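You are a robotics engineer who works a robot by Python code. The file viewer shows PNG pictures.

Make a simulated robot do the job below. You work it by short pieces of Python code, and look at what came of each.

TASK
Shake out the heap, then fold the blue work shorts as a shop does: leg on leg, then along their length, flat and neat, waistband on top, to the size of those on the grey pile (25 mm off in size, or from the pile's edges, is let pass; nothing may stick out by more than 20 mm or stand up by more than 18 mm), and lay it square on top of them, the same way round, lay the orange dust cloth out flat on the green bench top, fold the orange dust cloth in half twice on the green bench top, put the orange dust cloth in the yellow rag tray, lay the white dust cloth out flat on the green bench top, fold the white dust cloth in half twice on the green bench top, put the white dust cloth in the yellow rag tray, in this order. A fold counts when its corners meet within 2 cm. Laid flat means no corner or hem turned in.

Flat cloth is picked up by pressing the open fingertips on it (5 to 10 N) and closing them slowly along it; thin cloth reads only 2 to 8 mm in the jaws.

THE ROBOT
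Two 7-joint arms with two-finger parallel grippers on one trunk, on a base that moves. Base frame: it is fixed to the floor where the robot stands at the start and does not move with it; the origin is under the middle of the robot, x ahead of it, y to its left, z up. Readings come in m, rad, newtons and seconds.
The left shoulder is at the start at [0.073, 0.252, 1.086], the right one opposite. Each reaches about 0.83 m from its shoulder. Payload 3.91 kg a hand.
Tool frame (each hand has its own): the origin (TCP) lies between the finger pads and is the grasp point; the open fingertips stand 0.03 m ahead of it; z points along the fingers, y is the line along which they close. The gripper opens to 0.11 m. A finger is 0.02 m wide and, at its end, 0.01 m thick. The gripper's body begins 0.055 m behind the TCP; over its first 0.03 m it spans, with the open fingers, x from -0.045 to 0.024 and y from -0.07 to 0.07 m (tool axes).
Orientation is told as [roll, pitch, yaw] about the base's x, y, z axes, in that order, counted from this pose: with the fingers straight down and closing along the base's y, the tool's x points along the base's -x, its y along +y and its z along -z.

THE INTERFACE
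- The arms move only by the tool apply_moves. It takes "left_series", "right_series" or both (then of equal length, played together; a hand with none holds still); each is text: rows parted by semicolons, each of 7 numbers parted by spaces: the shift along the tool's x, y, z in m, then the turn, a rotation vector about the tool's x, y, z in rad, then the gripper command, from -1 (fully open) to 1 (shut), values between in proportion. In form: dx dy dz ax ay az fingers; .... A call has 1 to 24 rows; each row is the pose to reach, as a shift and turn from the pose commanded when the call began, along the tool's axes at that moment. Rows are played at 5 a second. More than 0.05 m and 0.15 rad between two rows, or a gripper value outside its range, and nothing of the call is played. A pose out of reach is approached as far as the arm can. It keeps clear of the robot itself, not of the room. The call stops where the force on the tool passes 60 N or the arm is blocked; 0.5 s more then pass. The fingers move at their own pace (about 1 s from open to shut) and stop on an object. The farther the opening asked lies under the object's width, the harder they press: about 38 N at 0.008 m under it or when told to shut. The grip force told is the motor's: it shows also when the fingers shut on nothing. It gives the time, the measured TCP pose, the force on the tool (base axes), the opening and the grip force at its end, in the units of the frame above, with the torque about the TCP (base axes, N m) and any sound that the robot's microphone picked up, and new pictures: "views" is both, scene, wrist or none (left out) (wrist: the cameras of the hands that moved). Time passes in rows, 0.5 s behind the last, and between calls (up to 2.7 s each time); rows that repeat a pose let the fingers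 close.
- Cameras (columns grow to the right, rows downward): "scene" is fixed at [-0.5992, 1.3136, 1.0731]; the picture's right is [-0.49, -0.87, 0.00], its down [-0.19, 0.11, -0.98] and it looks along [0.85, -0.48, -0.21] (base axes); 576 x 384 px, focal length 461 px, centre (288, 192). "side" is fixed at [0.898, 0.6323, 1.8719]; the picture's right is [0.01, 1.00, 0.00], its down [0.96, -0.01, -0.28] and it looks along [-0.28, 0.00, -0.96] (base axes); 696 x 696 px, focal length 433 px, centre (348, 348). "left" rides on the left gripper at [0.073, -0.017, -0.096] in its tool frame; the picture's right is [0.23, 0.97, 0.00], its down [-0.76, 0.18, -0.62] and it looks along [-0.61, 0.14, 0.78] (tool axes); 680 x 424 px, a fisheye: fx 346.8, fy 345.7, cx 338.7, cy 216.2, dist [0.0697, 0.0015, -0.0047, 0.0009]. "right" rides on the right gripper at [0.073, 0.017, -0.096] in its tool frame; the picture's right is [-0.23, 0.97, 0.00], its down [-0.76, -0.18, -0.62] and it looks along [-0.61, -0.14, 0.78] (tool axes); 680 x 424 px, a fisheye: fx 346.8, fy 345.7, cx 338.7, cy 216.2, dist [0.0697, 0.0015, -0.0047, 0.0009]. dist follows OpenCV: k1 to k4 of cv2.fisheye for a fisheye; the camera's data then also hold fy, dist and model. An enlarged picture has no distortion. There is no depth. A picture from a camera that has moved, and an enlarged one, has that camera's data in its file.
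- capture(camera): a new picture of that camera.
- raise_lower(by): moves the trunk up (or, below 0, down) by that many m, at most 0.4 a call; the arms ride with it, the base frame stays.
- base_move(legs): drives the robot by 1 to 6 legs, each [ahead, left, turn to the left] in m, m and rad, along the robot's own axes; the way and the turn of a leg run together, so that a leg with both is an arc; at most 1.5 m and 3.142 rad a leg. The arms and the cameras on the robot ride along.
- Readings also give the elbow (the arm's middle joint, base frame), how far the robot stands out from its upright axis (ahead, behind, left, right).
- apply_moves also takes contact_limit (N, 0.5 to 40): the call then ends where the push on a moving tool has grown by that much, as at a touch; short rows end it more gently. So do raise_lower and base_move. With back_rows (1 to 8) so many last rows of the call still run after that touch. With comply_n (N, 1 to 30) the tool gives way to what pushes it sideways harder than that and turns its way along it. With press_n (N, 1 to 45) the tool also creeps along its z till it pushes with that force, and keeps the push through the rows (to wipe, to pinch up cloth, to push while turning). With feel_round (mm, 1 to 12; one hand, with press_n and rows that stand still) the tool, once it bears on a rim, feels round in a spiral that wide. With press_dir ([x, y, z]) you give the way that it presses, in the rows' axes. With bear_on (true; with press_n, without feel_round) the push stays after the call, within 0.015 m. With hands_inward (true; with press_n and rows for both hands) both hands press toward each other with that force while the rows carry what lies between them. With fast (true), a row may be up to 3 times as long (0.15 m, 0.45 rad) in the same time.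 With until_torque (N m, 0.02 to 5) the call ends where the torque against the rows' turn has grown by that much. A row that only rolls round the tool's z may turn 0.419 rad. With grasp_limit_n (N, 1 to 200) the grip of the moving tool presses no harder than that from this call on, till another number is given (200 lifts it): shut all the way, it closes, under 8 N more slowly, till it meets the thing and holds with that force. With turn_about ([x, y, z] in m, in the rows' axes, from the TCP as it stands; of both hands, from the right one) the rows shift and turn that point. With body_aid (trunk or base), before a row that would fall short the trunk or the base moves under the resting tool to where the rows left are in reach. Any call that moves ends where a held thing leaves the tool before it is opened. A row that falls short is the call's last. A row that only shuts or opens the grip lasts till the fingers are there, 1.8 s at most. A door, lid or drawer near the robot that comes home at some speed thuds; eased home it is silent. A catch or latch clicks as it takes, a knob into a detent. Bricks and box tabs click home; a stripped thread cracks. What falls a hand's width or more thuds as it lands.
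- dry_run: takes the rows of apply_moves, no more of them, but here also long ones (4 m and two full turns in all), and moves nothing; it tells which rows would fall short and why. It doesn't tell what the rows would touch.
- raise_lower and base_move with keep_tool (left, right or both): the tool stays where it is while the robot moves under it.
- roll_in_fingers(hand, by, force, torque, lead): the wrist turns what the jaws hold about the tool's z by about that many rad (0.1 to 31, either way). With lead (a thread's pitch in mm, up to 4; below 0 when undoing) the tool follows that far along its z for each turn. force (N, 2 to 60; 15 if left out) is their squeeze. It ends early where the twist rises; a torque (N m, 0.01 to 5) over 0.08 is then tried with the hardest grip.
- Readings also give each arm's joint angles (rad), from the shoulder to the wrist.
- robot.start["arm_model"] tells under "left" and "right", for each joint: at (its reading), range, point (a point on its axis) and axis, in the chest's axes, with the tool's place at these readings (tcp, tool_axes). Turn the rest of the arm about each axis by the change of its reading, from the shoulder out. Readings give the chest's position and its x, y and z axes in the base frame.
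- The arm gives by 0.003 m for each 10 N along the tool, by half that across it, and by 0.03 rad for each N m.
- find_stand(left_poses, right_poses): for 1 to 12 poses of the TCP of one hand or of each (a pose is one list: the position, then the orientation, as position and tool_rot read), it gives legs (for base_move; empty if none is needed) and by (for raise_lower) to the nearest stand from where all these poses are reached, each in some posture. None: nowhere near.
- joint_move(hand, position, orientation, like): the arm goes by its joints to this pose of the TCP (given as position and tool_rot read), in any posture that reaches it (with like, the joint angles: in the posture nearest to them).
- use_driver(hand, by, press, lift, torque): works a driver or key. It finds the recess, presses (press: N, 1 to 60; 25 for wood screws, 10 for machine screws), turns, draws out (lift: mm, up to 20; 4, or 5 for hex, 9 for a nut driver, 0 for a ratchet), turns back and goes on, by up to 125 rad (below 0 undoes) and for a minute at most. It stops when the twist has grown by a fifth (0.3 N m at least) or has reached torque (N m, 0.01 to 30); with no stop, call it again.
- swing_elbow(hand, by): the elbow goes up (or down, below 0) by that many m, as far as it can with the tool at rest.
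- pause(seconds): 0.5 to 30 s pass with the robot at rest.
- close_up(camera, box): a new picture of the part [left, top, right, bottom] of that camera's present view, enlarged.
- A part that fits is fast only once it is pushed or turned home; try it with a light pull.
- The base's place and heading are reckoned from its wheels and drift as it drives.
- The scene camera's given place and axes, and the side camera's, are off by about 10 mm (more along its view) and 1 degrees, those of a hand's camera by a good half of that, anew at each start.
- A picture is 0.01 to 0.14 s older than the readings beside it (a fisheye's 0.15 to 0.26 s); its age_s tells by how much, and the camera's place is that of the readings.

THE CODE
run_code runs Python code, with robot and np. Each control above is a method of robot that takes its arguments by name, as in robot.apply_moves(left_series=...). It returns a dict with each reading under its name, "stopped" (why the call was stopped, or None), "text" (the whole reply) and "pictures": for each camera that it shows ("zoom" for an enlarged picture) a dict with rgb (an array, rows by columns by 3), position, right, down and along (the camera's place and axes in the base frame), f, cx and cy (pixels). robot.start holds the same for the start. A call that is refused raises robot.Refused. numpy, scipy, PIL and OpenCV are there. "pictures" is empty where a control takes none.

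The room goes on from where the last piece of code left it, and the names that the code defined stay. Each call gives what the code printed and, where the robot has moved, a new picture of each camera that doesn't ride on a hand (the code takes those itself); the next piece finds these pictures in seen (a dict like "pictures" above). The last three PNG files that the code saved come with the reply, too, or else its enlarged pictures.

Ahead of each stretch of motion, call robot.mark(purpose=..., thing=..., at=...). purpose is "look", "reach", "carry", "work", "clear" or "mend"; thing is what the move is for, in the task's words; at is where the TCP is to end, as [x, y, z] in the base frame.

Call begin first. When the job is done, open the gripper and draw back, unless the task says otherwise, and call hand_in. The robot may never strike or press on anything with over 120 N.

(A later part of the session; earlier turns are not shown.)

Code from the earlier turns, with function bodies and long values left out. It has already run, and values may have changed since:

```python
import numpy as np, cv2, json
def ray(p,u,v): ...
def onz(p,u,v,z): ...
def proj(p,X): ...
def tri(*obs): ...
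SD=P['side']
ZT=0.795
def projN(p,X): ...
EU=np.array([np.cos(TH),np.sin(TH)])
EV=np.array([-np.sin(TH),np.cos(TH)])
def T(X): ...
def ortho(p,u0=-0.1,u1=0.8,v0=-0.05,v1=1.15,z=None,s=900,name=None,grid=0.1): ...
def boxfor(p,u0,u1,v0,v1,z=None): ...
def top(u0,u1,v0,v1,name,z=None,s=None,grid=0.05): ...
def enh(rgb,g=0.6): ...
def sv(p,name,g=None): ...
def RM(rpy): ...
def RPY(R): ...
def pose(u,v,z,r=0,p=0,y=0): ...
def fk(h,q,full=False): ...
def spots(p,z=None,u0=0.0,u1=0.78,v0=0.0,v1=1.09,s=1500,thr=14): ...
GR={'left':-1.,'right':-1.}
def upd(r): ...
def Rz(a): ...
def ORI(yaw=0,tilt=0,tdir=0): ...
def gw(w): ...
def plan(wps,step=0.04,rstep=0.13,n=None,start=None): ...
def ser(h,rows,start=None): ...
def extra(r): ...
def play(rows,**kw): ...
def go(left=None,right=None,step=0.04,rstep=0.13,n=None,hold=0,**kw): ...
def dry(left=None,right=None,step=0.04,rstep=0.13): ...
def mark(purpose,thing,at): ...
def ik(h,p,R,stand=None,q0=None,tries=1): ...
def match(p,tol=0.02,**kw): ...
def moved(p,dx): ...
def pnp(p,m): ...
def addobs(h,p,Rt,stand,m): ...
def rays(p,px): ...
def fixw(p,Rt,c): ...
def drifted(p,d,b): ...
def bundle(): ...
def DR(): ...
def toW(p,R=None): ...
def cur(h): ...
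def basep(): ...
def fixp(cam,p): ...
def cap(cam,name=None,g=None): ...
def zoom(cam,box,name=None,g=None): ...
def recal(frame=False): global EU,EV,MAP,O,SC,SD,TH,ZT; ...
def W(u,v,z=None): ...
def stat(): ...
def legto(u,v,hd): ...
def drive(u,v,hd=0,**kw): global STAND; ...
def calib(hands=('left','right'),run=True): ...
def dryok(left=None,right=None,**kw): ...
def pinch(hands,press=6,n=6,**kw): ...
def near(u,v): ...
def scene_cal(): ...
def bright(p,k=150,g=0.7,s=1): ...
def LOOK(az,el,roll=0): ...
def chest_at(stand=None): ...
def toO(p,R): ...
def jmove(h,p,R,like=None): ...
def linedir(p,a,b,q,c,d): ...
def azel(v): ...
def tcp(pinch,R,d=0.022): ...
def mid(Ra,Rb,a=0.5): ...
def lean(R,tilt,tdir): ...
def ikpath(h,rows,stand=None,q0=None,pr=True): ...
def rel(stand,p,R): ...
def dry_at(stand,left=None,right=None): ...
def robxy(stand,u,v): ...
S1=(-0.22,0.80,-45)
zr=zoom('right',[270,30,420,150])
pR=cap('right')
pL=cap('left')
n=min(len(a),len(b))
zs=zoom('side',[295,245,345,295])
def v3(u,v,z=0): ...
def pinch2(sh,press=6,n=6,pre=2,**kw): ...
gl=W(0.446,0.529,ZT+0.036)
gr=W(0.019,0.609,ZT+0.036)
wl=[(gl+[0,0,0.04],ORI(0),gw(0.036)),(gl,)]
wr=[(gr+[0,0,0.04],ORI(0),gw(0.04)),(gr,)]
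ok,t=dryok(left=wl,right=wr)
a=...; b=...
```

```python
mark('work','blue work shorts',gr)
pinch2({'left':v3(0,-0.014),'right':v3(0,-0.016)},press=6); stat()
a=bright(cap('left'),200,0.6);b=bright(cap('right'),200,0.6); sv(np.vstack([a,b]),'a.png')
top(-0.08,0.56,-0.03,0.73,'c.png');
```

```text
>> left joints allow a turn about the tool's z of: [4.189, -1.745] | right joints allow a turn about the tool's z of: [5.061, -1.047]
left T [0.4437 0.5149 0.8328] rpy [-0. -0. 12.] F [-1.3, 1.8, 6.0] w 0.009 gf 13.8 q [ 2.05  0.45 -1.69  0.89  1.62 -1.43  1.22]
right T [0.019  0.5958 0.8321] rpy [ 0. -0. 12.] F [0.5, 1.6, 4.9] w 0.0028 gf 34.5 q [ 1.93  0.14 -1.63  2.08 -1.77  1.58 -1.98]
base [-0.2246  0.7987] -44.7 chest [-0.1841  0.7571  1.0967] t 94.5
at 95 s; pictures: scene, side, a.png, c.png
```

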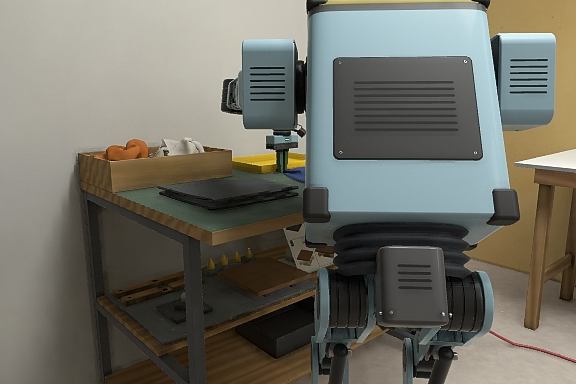

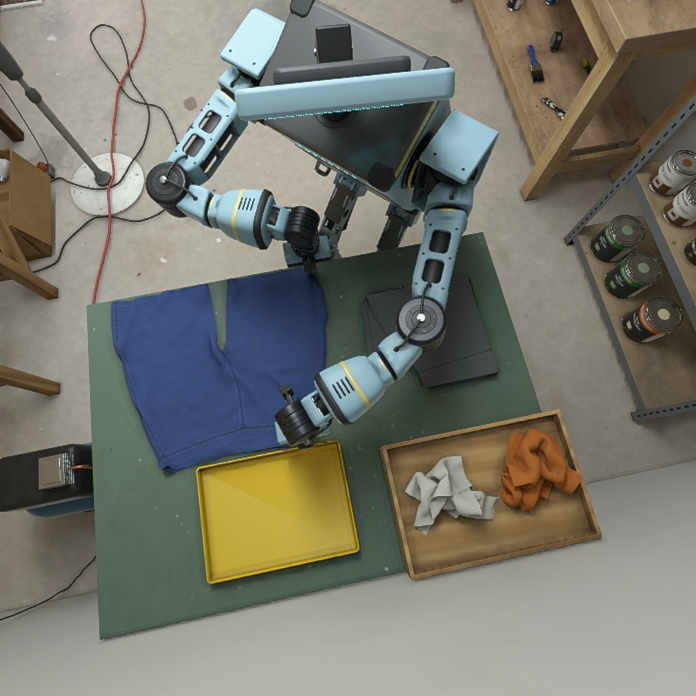

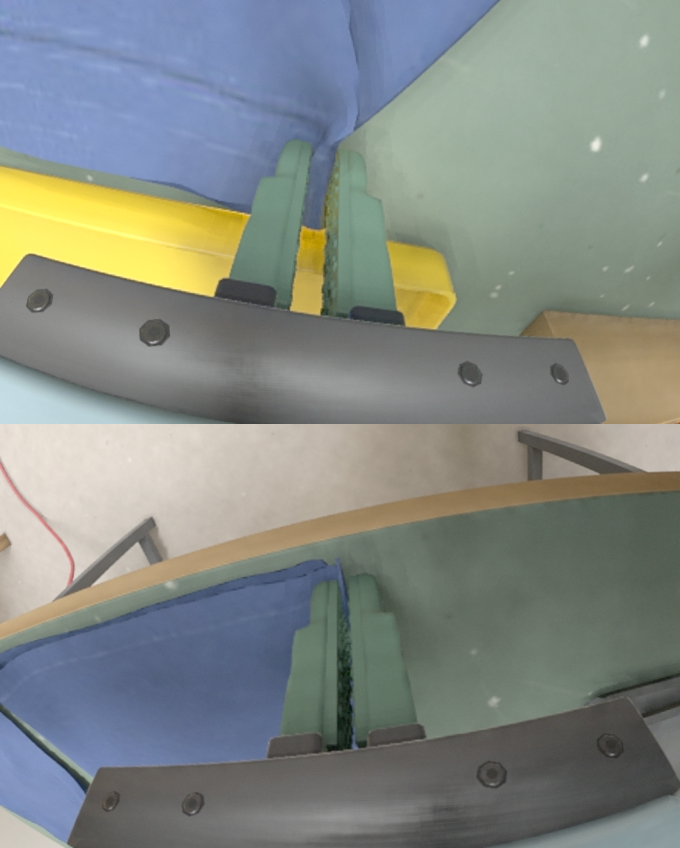

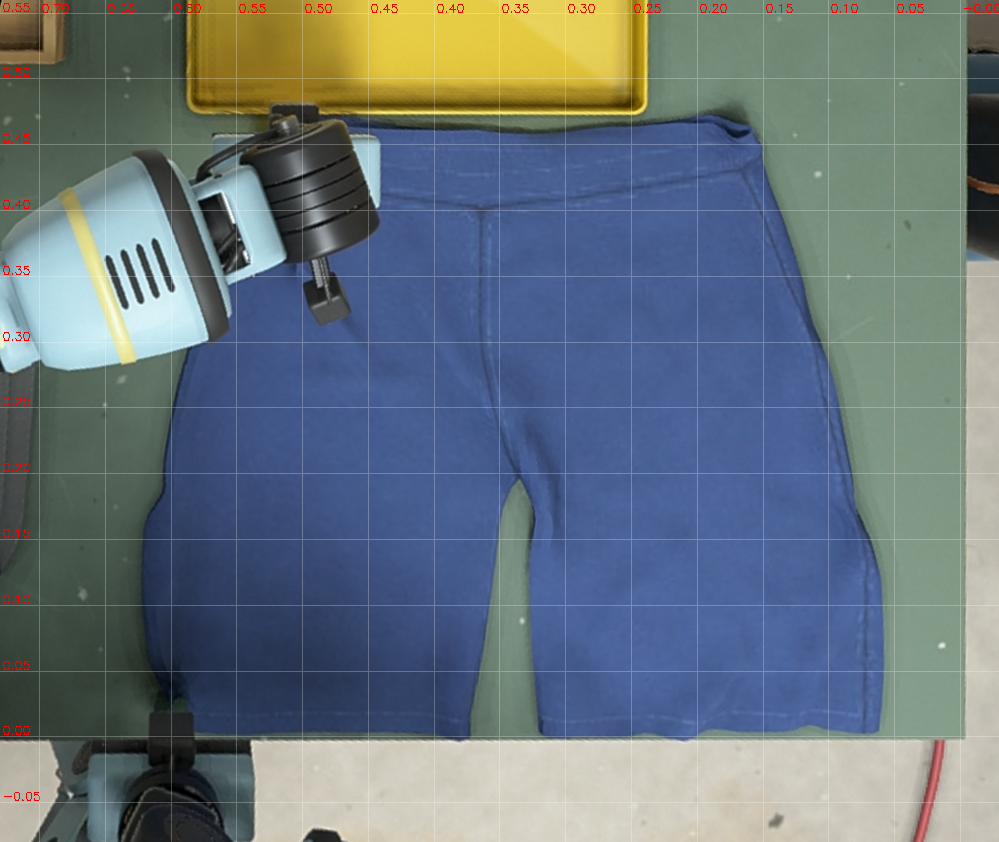

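```python
def tip(u,v,h,R): return W(u,v,ZT+h)-0.03*R[:,2]
RLa=ORI(0,8,0)
wl=[(tip(0.443,0.508,0.04,ORI(0,3,0)),ORI(0,3,0)),(tip(0.441,0.483,0.085,RLa),RLa)]
wr=[(tip(0.021,0.578,0.075,ORI(0)),ORI(0)),(tip(0.03,0.483,0.185,ORI(0)),ORI(0))]
ok,t=dryok(left=wl,right=wr); print(t)
S2=(-0.225,0.52,-44.7)
for tl in(10,15,20):
    Re=ORI(0,tl,0); print(tl,dry_at(S2,left=[(tip(0.441,0.205,0.085,RLa),RLa),(tip(0.443,0.172,0.012,Re),Re)],right=[(tip(0.03,0.205,0.185,ORI(0)),ORI(0)),(tip(0.02,0.085,0.01,ORI(0)),ORI(0))]))
if ok:
    mark('work','blue work shorts',tip(0.02,0.085,0.01,ORI(0)))
    go(left=wl,right=wr,step=0.025); stat()
    a=bright(cap('left'),200,0.6);b=bright(cap('right'),200,0.6); sv(np.vstack([a,b]),'a.png')
    top(-0.08,0.56,-0.03,0.73,'c.png');
```

```text
every row is in reach
10 every row is in reach
15 every row is in reach
20 every row is in reach
>> left joints allow a turn about the tool's z of: [4.189, -1.571] | right joints allow a turn about the tool's z of: [5.585, -0.698]
left T [0.4384 0.4813 0.9149] rpy [ 0. -8. 11.] F [-0.6, 0.3, -0.2] w 0.0089 gf 13.5 q [ 2.17  0.39 -1.7   0.91  1.55 -1.5   1.3 ]
right T [0.0305 0.4833 1.0173] rpy [-0.  0. 12.] F [0.1, -0.9, -1.8] w 0.0026 gf 33.9 q [ 2.26  0.37 -1.39  1.96 -1.34  1.74 -2.3 ]
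base [-0.2247  0.7986] -44.7 chest [-0.1839  0.7575  1.1029] t 96.9
at 98 s; pictures: scene, side, a.png, c.png
```

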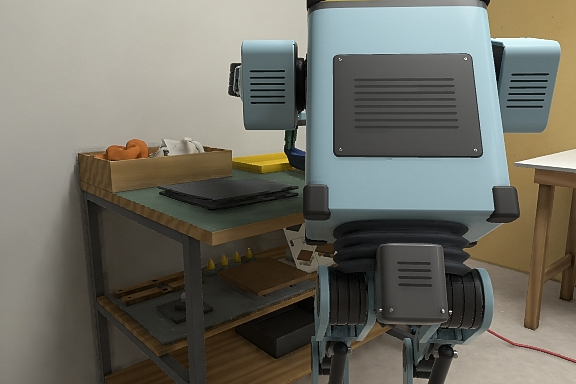

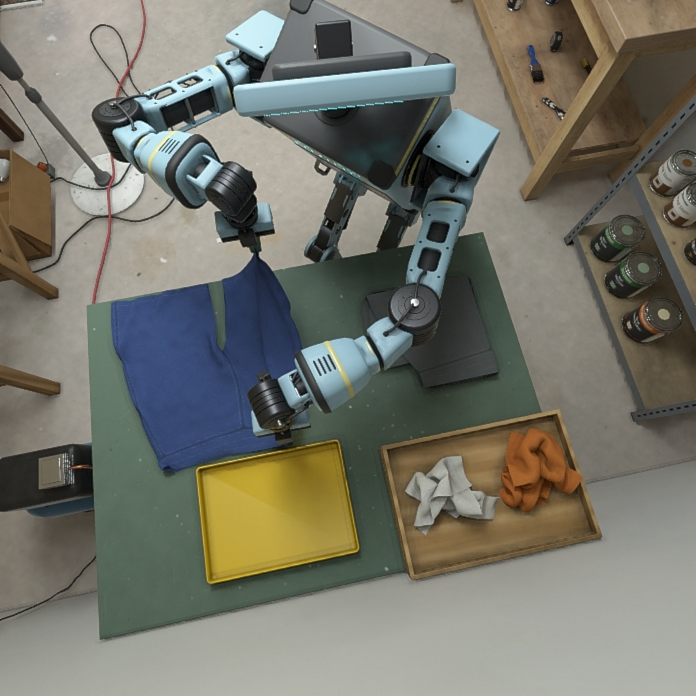

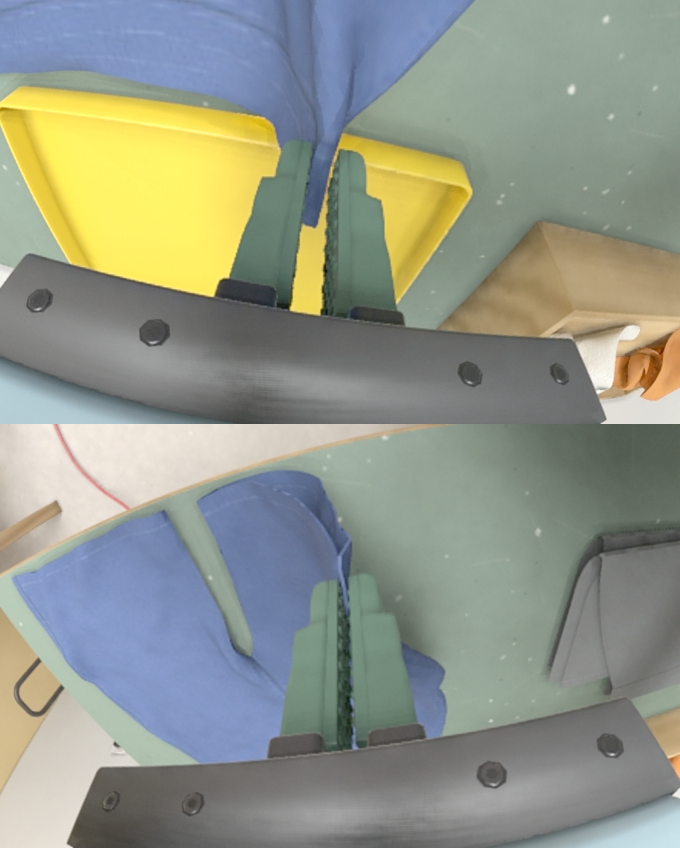

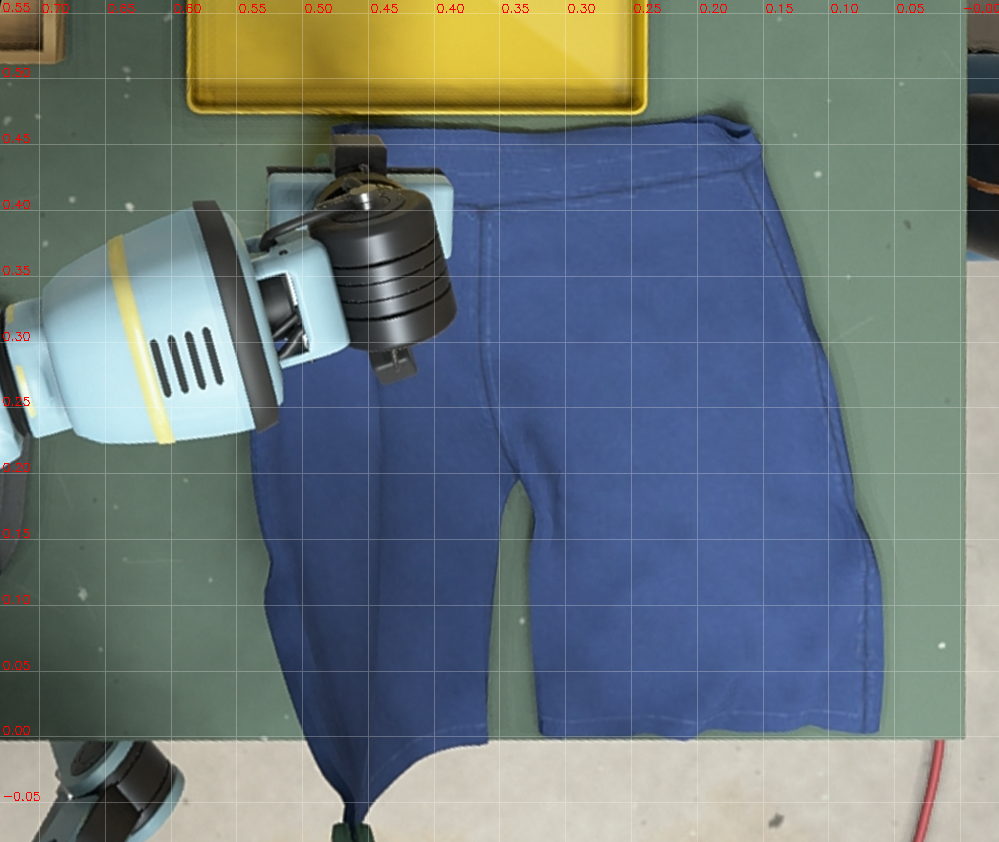

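```python
drive(*S2); stat(); calib()
a=bright(cap('left'),200,0.6);b=bright(cap('right'),200,0.6); sv(np.vstack([a,b]),'a.png')
top(-0.08,0.56,-0.03,0.73,'c.png');
```

```text
left T [0.4449 0.2135 0.9144] rpy [ 0. -8. 12.] F [0.4, -0.2, -0.9] w 0.0089 gf 14.2 q [ 2.17  0.39 -1.7   0.91  1.55 -1.5   1.3 ]
right T [0.0389 0.2088 1.0158] rpy [-0.  0. 12.] F [0.5, 0.9, -0.7] w 0.0026 gf 33.6 q [ 2.26  0.37 -1.39  1.96 -1.34  1.74 -2.3 ]
base [-0.2209  0.526 ] -44.4 chest [-0.1807  0.4825  1.1026] t 100.5
left spots 5 matched 3 shift [-0.0072 -0.0025]
right spots 11 matched 6 shift [-0.003 -0.   ]
rms 0.47 side [-0.0024  0.0005  0.0089 -0.0045 -0.005   0.008 ] zt 0.8023 +- 0.0006 
L [-0.0023  0.0087  0.0033  0.0077 -0.0077  0.0018] R [ 0.0008 -0.0061  0.0032  0.0012 -0.0062 -0.0041] 
drift [ 0.0014  0.0077 -0.0144] +- [0.0006 0.0014 0.0022]
at 101 s; pictures: scene, side, a.png, c.png
```

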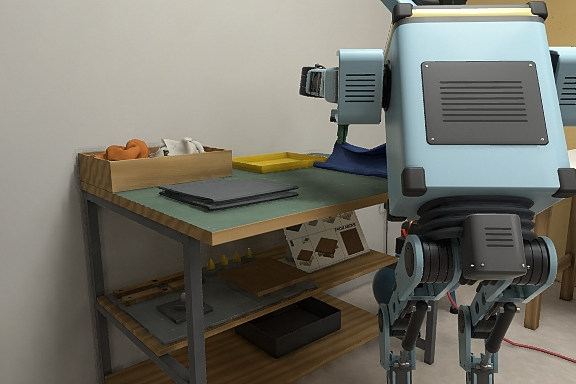

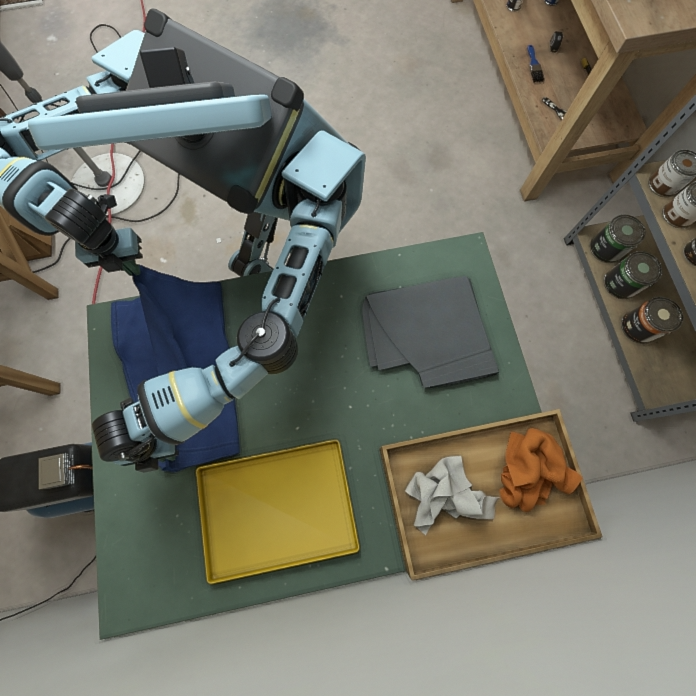

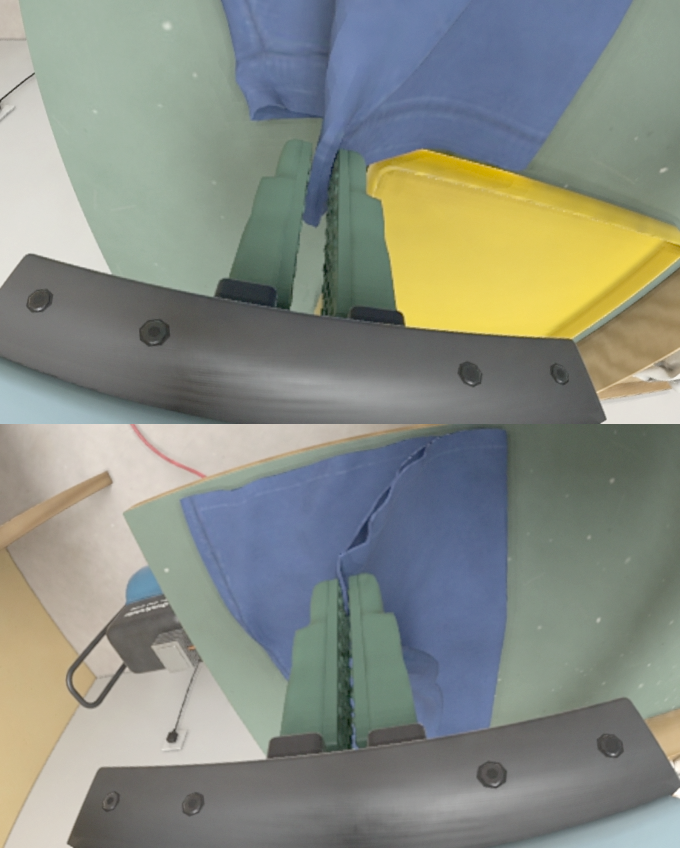

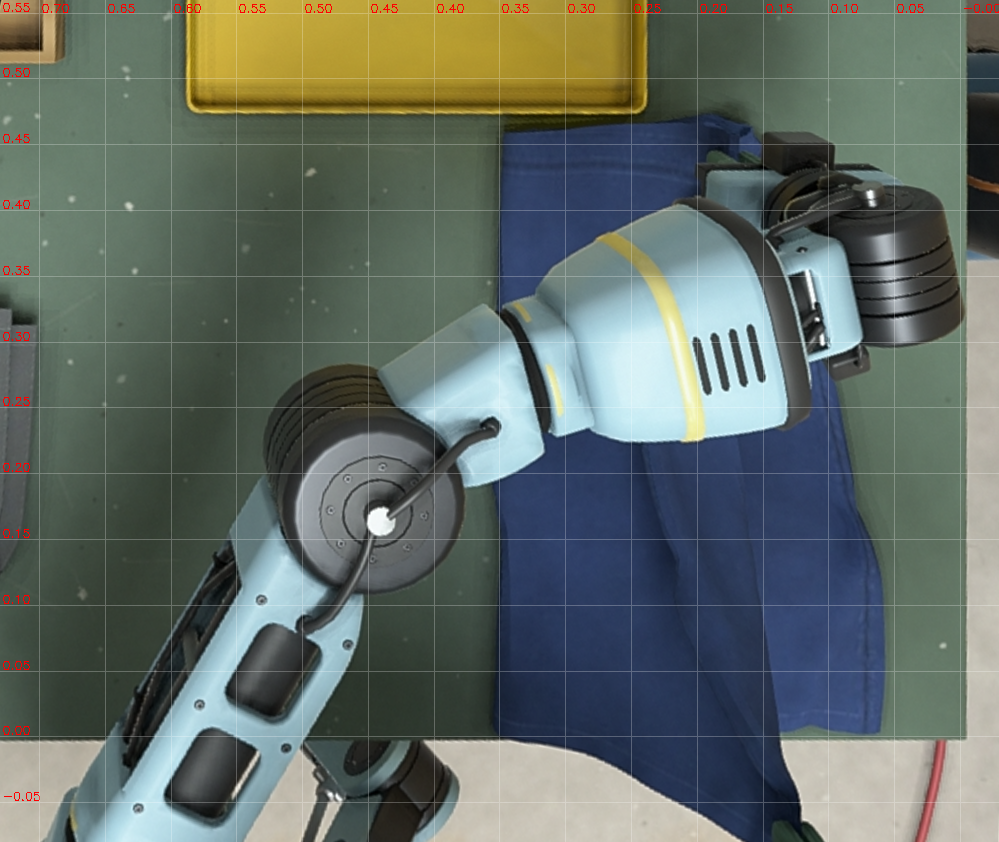

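```python
zr=zoom('right',[170,0,530,320]); sv(bright(zr,150,0.9),'a.png')
zs=zoom('side',[90,250,250,410]); sv(bright(zs,110,0.9),'b.png')
zc=zoom('scene',[300,120,400,187]); sv(bright(zc,110,0.8,s=1.6),'c.png')
```

```text
at 101 s; pictures: a.png, b.png, c.png
```

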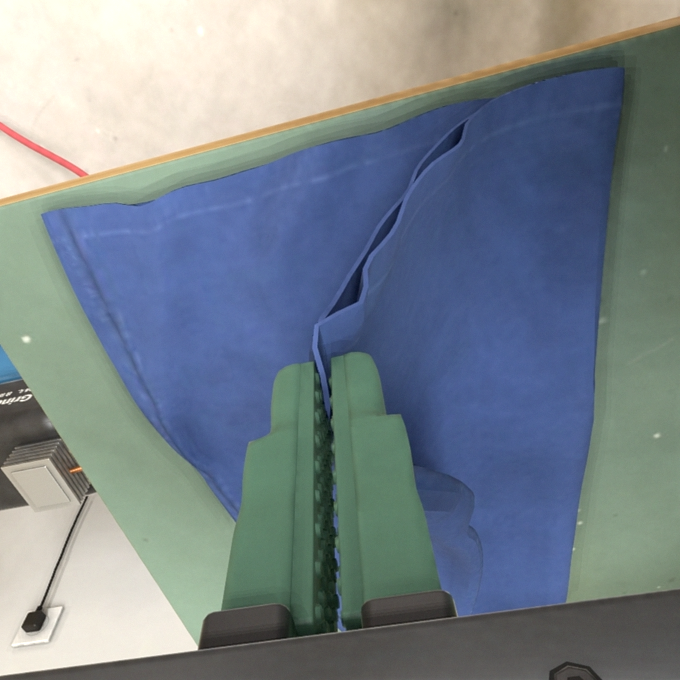

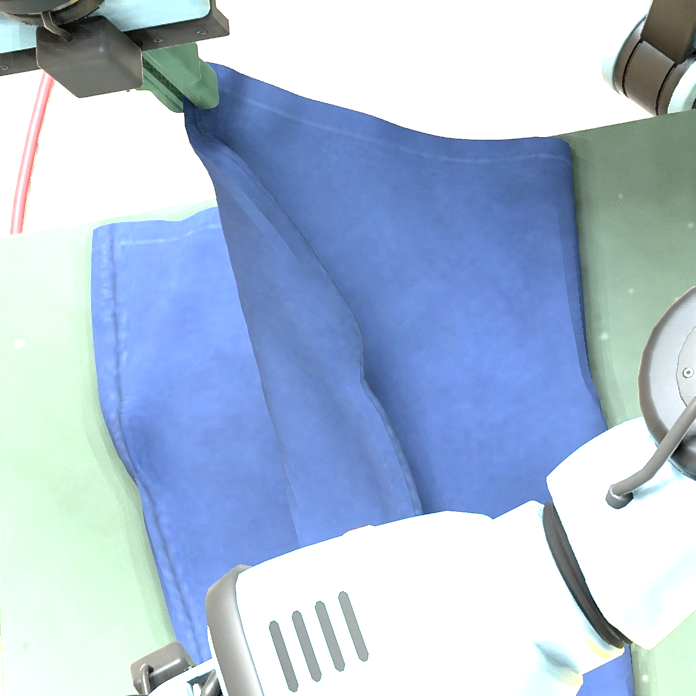

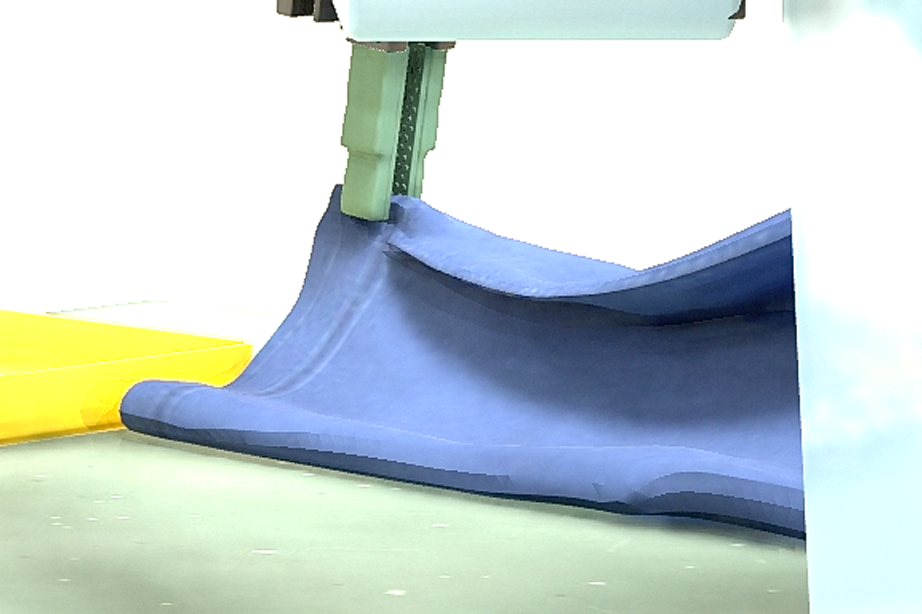

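```python
def OR2(fw,side): return lean(ORI(0,fw,0),side,90)
wl=[(tip(0.448,0.195,0.06,OR2(12,4)),OR2(12,4)),(tip(0.449,0.178,0.03,OR2(15,8)),OR2(15,8))]
wr=[(tip(0.022,0.135,0.115,OR2(0,25)),OR2(0,25)),(tip(0.016,0.09,0.032,OR2(0,48)),OR2(0,48))]
ok,t=dryok(left=wl,right=wr); print(t)
if ok:
    go(left=wl,right=wr,step=0.035); stat()
    a=bright(cap('left'),200,0.6);b=bright(cap('right'),200,0.6); sv(np.vstack([a,b]),'a.png')
    top(-0.05,0.52,-0.03,0.45,'b.png');
    zc=zoom('scene',[300,120,400,187]); sv(bright(zc,110,0.8,s=1.6),'c.png')
```

```text
right hand would fall short: row 7 (row 7: joint 6, 7 at its end (1 is at the shoulder); short by 0.017 m and 0.052 rad; another posture of the arm reaches the last pose; with body_aid the robot looks for a place from which the rows are in reach)
at 101 s; pictures: scene, side
```

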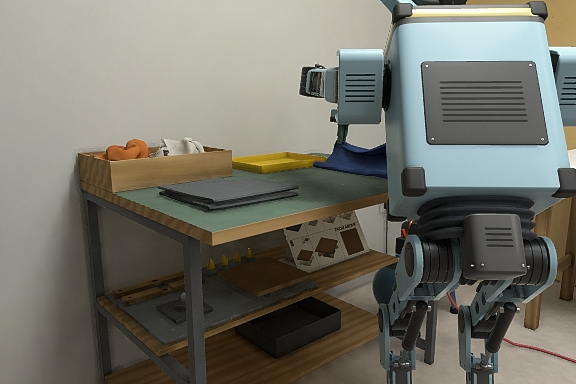

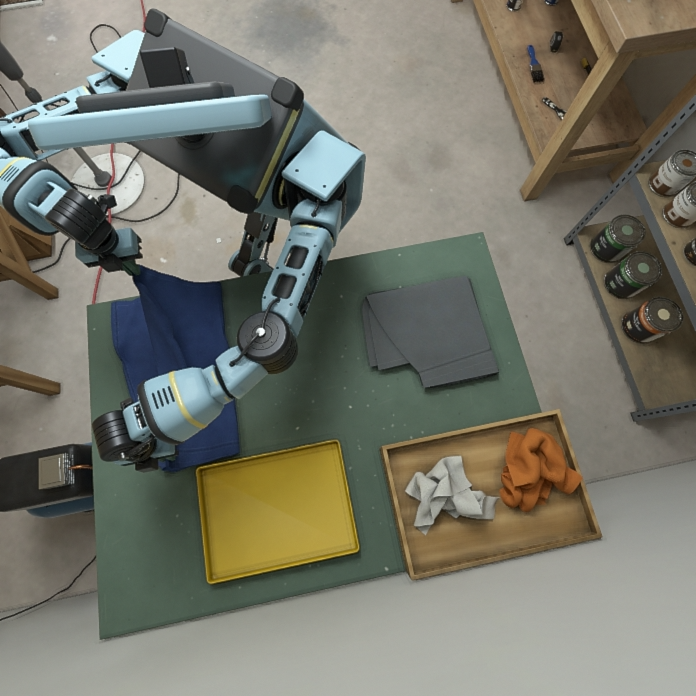

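```python
for ro in(44,40,36,32,28):
    wr=[(tip(0.022,0.135,0.115,OR2(0,ro/2)),OR2(0,ro/2)),(tip(0.016,0.09,0.032,OR2(0,ro)),OR2(0,ro))]
    ok,t=dryok(left=wl,right=wr); print(ro,t[:80])
    if ok: break
if ok:
    go(left=wl,right=wr,step=0.035); stat()
    a=bright(cap('left'),200,0.6);b=bright(cap('right'),200,0.6); sv(np.vstack([a,b]),'a.png')
    top(-0.05,0.52,-0.03,0.45,'b.png');
    zc=zoom('scene',[300,120,400,187]); sv(bright(zc,110,0.8,s=1.6),'c.png')
```

```text
44 right hand would fall short: row 6 (row 6: joint 6, 7 at its end (1 is at the sh
40 right hand would fall short: row 6 (row 6: joint 7 at its end (1 is at the shoul
36 every row is in reach
>> left joints allow a turn about the tool's z of: [4.189, -1.745] | right joints allow a turn about the tool's z of: [5.934, 0.0]
left T [0.4404 0.1741 0.8618] rpy [  8. -15.  10.] F [-0.4, 0.6, -0.5] w 0.0089 gf 13.7 q [ 2.06  0.08 -1.77  0.45  1.44 -1.48  1.16]
right T [0.0167 0.0724 0.8603] rpy [36.  0. 12.] F [-0.3, 1.0, 0.1] w 0.0026 gf 33.9 q [ 1.44  0.52 -0.78  1.54 -1.52  1.9  -3.01]
base [-0.2234  0.5296] -45.0 chest [-0.1839  0.4859  1.1023] t 103.1
at 104 s; pictures: scene, side, a.png, b.png, c.png
```

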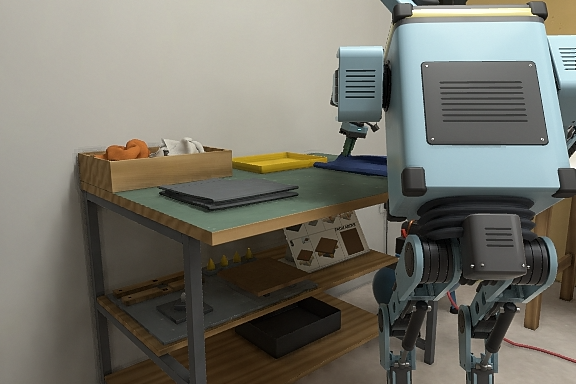

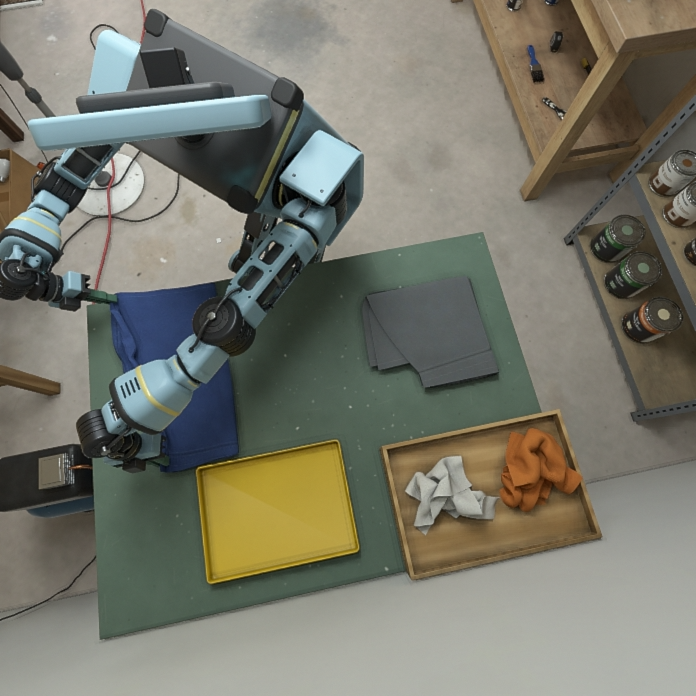

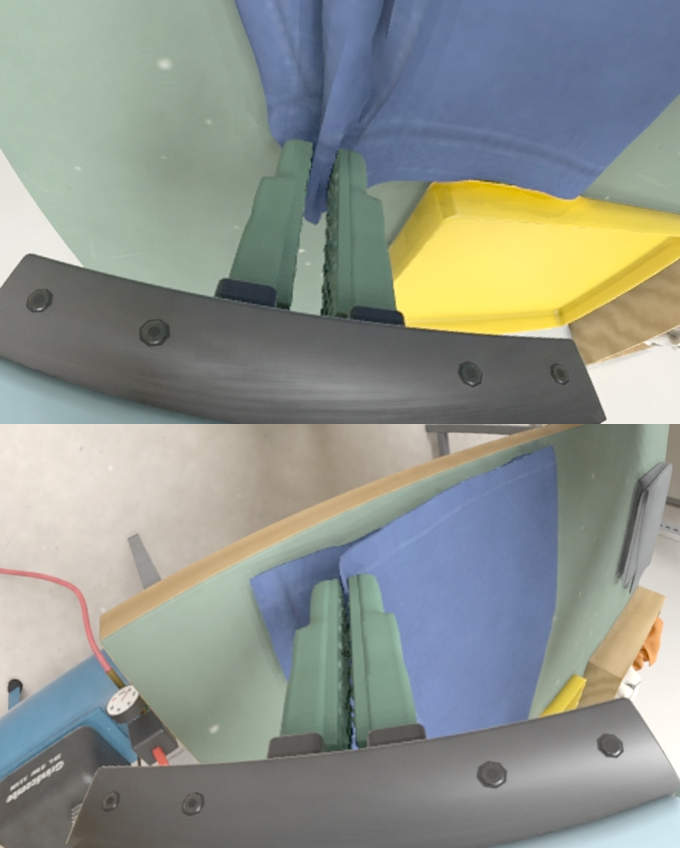

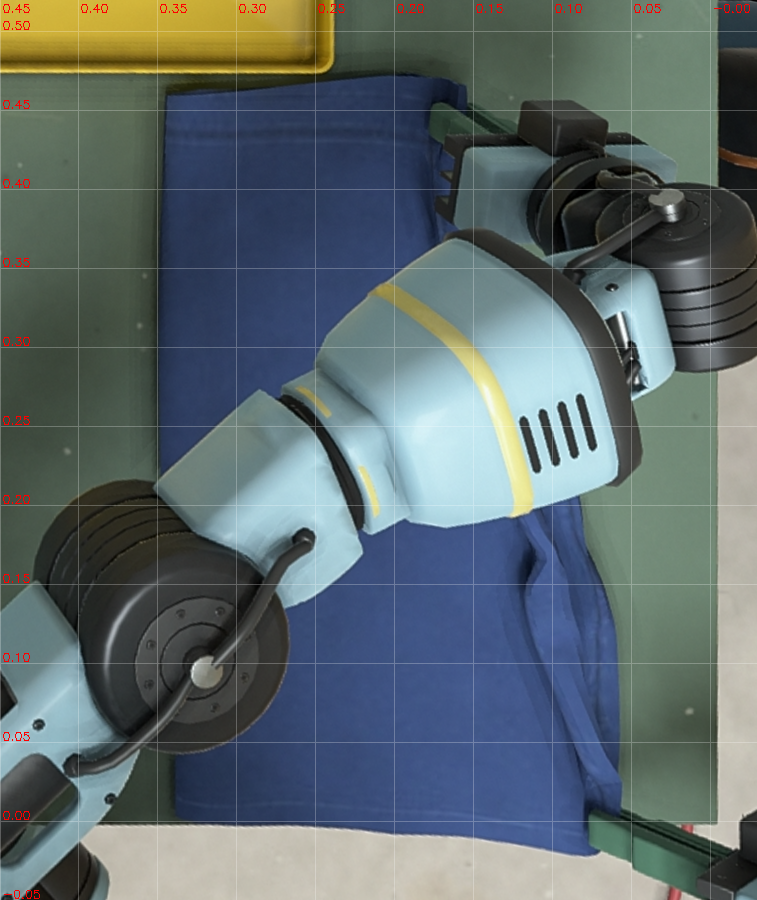

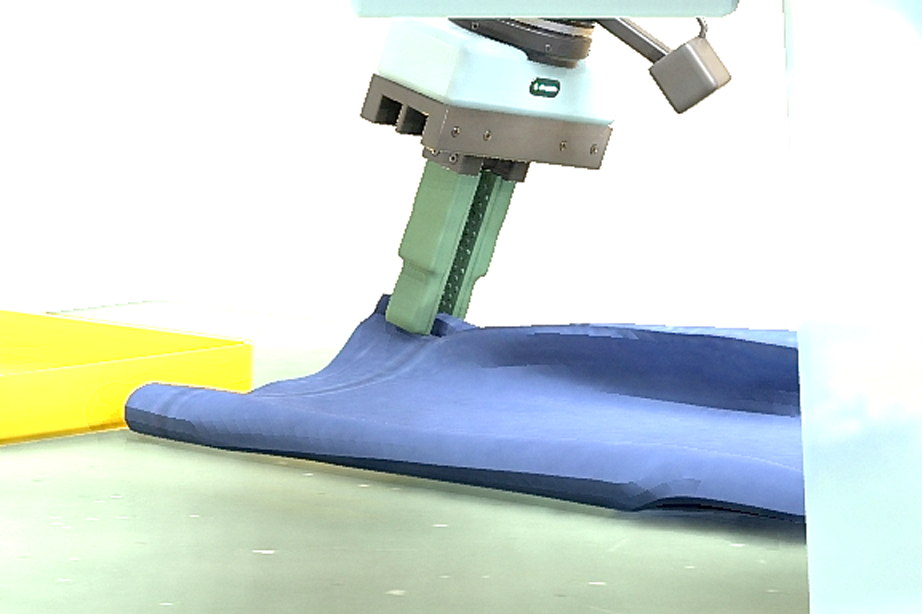

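```python
wl=[(tip(0.449,0.169,0.014,OR2(15,8)),OR2(15,8))]
wr=[(tip(0.014,0.074,0.016,OR2(0,32)),OR2(0,32))]
ok,t=dryok(left=wl,right=wr); print(t[:150])
if not ok:
    wl=[(tip(0.449,0.169,0.014,OR2(18,4)),OR2(18,4))]; wr=[(tip(0.014,0.074,0.016,OR2(0,28)),OR2(0,28))]
    ok,t=dryok(left=wl,right=wr); print(t[:150])
if ok:
    go(left=wl,right=wr,n=3); stat()
    a=bright(cap('left'),200,0.6);b=bright(cap('right'),200,0.6); sv(np.vstack([a,b]),'a.png')
    top(-0.05,0.52,-0.03,0.45,'b.png');
    zc=zoom('scene',[300,120,400,187]); sv(bright(zc,110,0.8,s=1.6),'c.png')
```

```text
left hand would fall short: row 1 (row 1: the arm is stretched; short by 0.005 m and 0.0 rad; the last pose is in reach with the trunk moved by -0.05 
right hand would fall short: row 1, 2 (row 1: joint 7 at its end (1 is at the shoulder); short by 0.006 m and 0.052 rad; another posture of the arm re
at 104 s; pictures: scene, side
```

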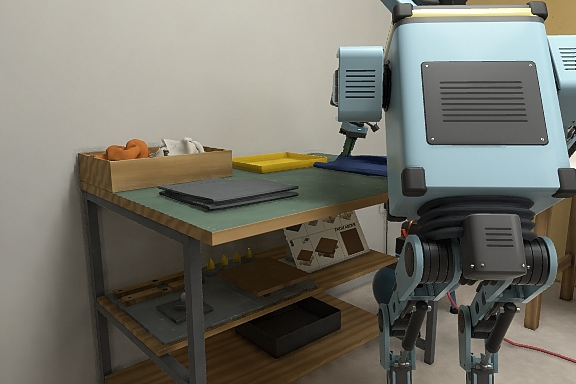

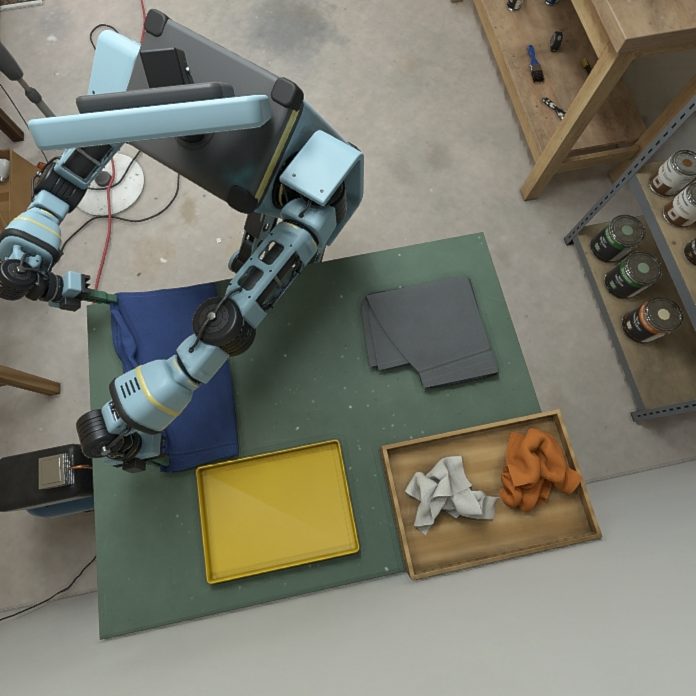

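```python
for yw,ro in[(-4,28),(-6,25),(-8,25),(-8,18),(-12,18)]:
    Rr_=lean(ORI(yw),ro,90)
    wl=[(tip(0.449,0.169,0.014,OR2(18,4)),OR2(18,4))]; wr=[(tip(0.014,0.074,0.015,Rr_),Rr_)]
    ok,t=dryok(left=wl,right=wr); print(yw,ro,t[:100])
    if ok: break
if ok:
    go(left=wl,right=wr,n=3); stat()
    a=bright(cap('left'),200,0.6);b=bright(cap('right'),200,0.6); sv(np.vstack([a,b]),'a.png')
    top(-0.05,0.52,-0.03,0.45,'b.png');
    zc=zoom('scene',[300,120,400,187]); sv(bright(zc,110,0.8,s=1.6),'c.png')
```

```text
-4 28 every row is in reach
>> left joints allow a turn about the tool's z of: [4.189, -1.745] | right joints allow a turn about the tool's z of: [5.934, 0.0]
left T [0.4388 0.1656 0.8428] rpy [  4. -18.  11.] F [-0.2, 0.1, 0.3] w 0.0089 gf 14.0 q [ 2.05  0.14 -1.78  0.61  1.4  -1.38  1.29]
right T [0.0129 0.06   0.8425] rpy [28.  2.  8.] F [0.8, 0.7, 0.2] w 0.0026 gf 34.0 q [ 1.49  0.58 -0.9   1.58 -1.57  1.81 -2.96]
base [-0.2234  0.5297] -45.0 chest [-0.1838  0.4854  1.1028] t 104.8
at 105 s; pictures: scene, side, a.png, b.png, c.png
```

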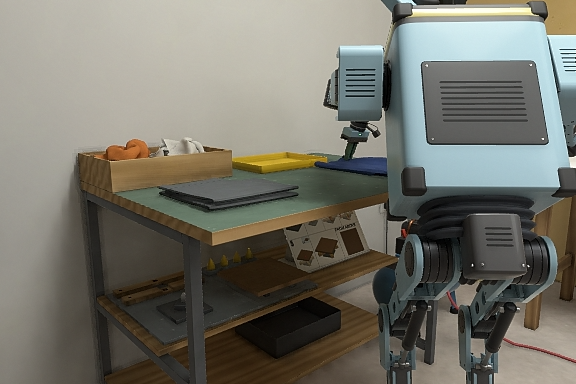

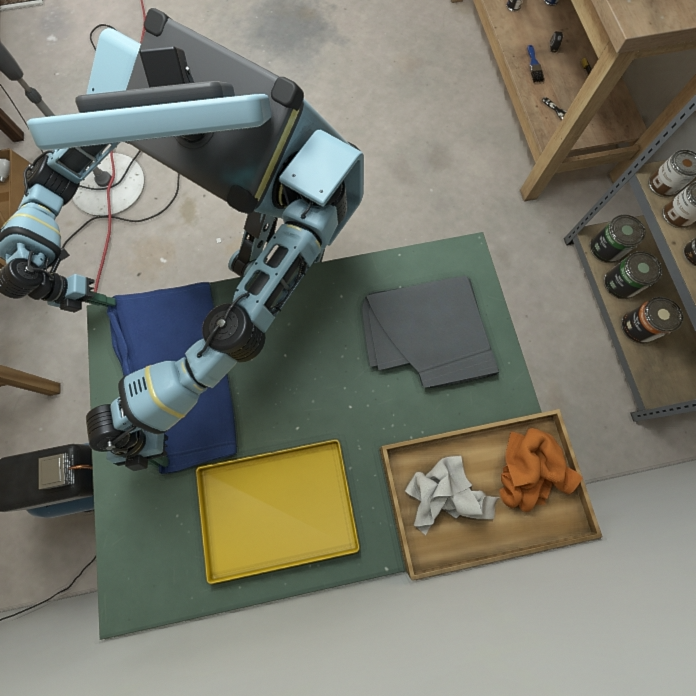

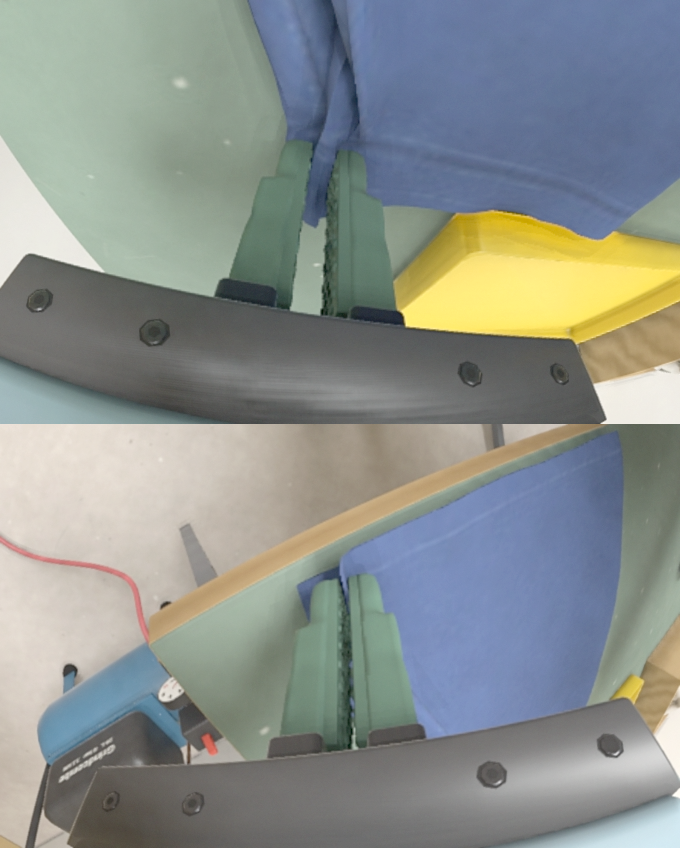

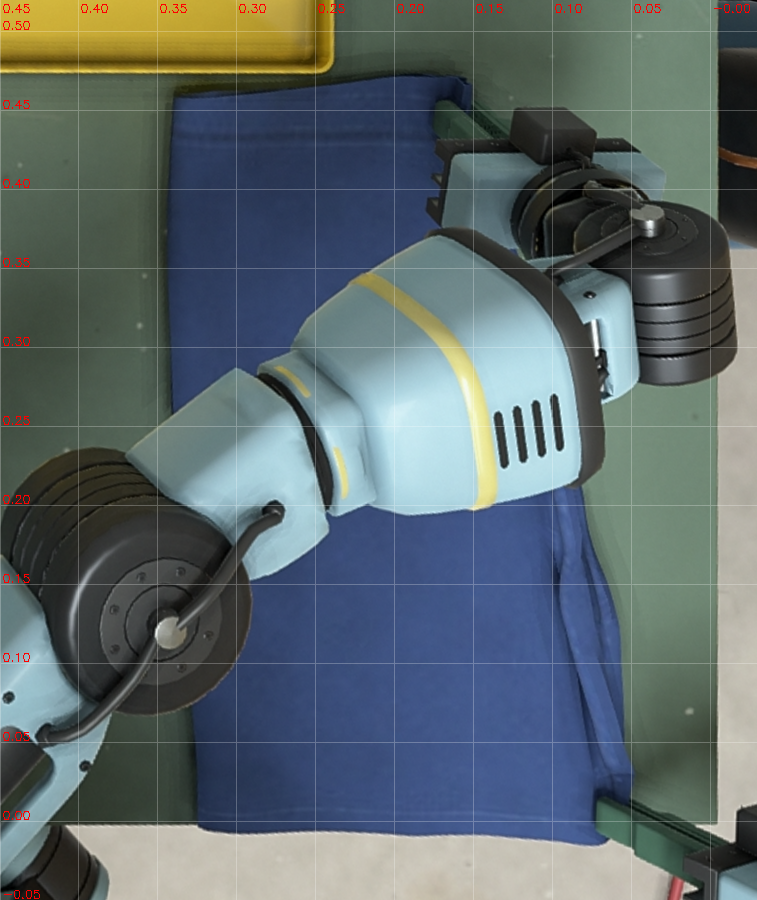

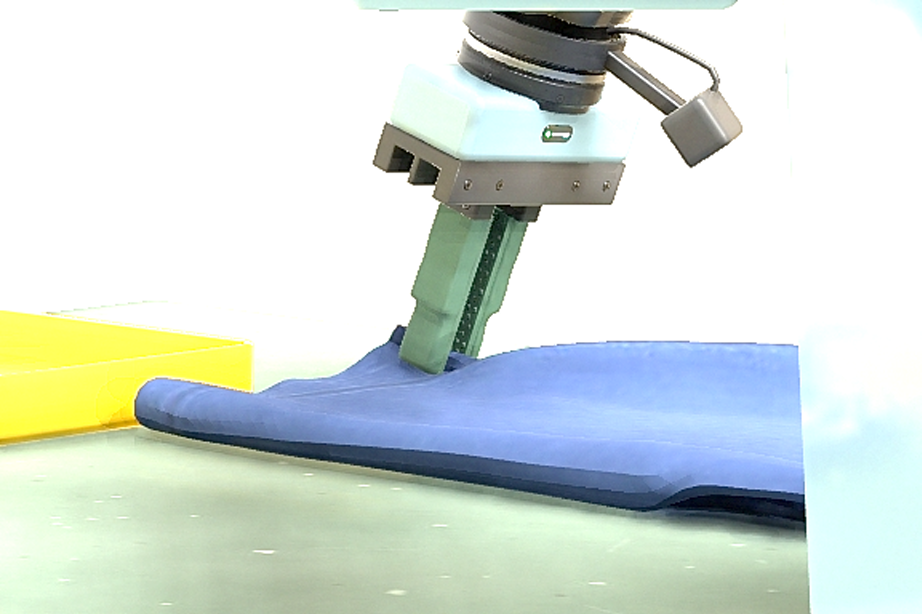

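```python
Ra=lean(ORI(-6),8,90); Rb=ORI(-10); La=OR2(18,-4); Lb=OR2(18,-10)
wl=[(tip(0.449,0.160,0.013,La),La,gw(0.026)),(tip(0.450,0.130,0.012,Lb),Lb,gw(0.026)),(tip(0.43,0.135,0.07,Lb),Lb,gw(0.03))]
wr=[(tip(0.015,0.066,0.013,Ra),Ra,gw(0.022)),(tip(0.016,0.032,0.009,Rb),Rb,gw(0.022)),(tip(0.03,0.035,0.07,Rb),Rb,gw(0.03))]
ok,t=dryok(left=wl,right=wr); print(t[:200])
if ok:
    mark('clear','blue work shorts',wl[-1][0])
    GR['left']=gw(0.022); GR['right']=gw(0.014)
    rows=plan({'left':wl,'right':wr},step=0.015,rstep=0.12)
    rows['left']=[cur('left')+(gw(0.022),)]*2+rows['left']; rows['right']=[cur('right')+(gw(0.014),)]*2+rows['right']
    play(rows); stat()
    a=bright(cap('left'),200,0.6);b=bright(cap('right'),200,0.6); sv(np.vstack([a,b]),'a.png')
    top(-0.05,0.52,-0.03,0.45,'b.png');
    zc=zoom('scene',[300,120,400,187]); sv(bright(zc,110,0.8,s=1.6),'c.png')
```

```text
every row is in reach
>> left joints allow a turn about the tool's z of: [4.363, -1.571] | right joints allow a turn about the tool's z of: [5.585, -0.349]
left T [0.4231 0.1419 0.9007] rpy [-10. -18.  16.] F [-0.1, -0.7, 0.3] w 0.0299 gf 0.0 q [ 2.15  0.29 -1.74  0.92  1.41 -1.26  1.5 ]
right T [0.0301 0.0374 0.9029] rpy [0. 0. 3.] F [-0.1, -0.6, 0.0] w 0.0293 gf 0.0 q [ 1.89  0.62 -1.29  1.74 -1.72  1.75 -2.67]
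base [-0.2234  0.5297] -45.0 chest [-0.1836  0.4871  1.1044] t 108.1
at 108 s; pictures: scene, side, a.png, b.png, c.png
```

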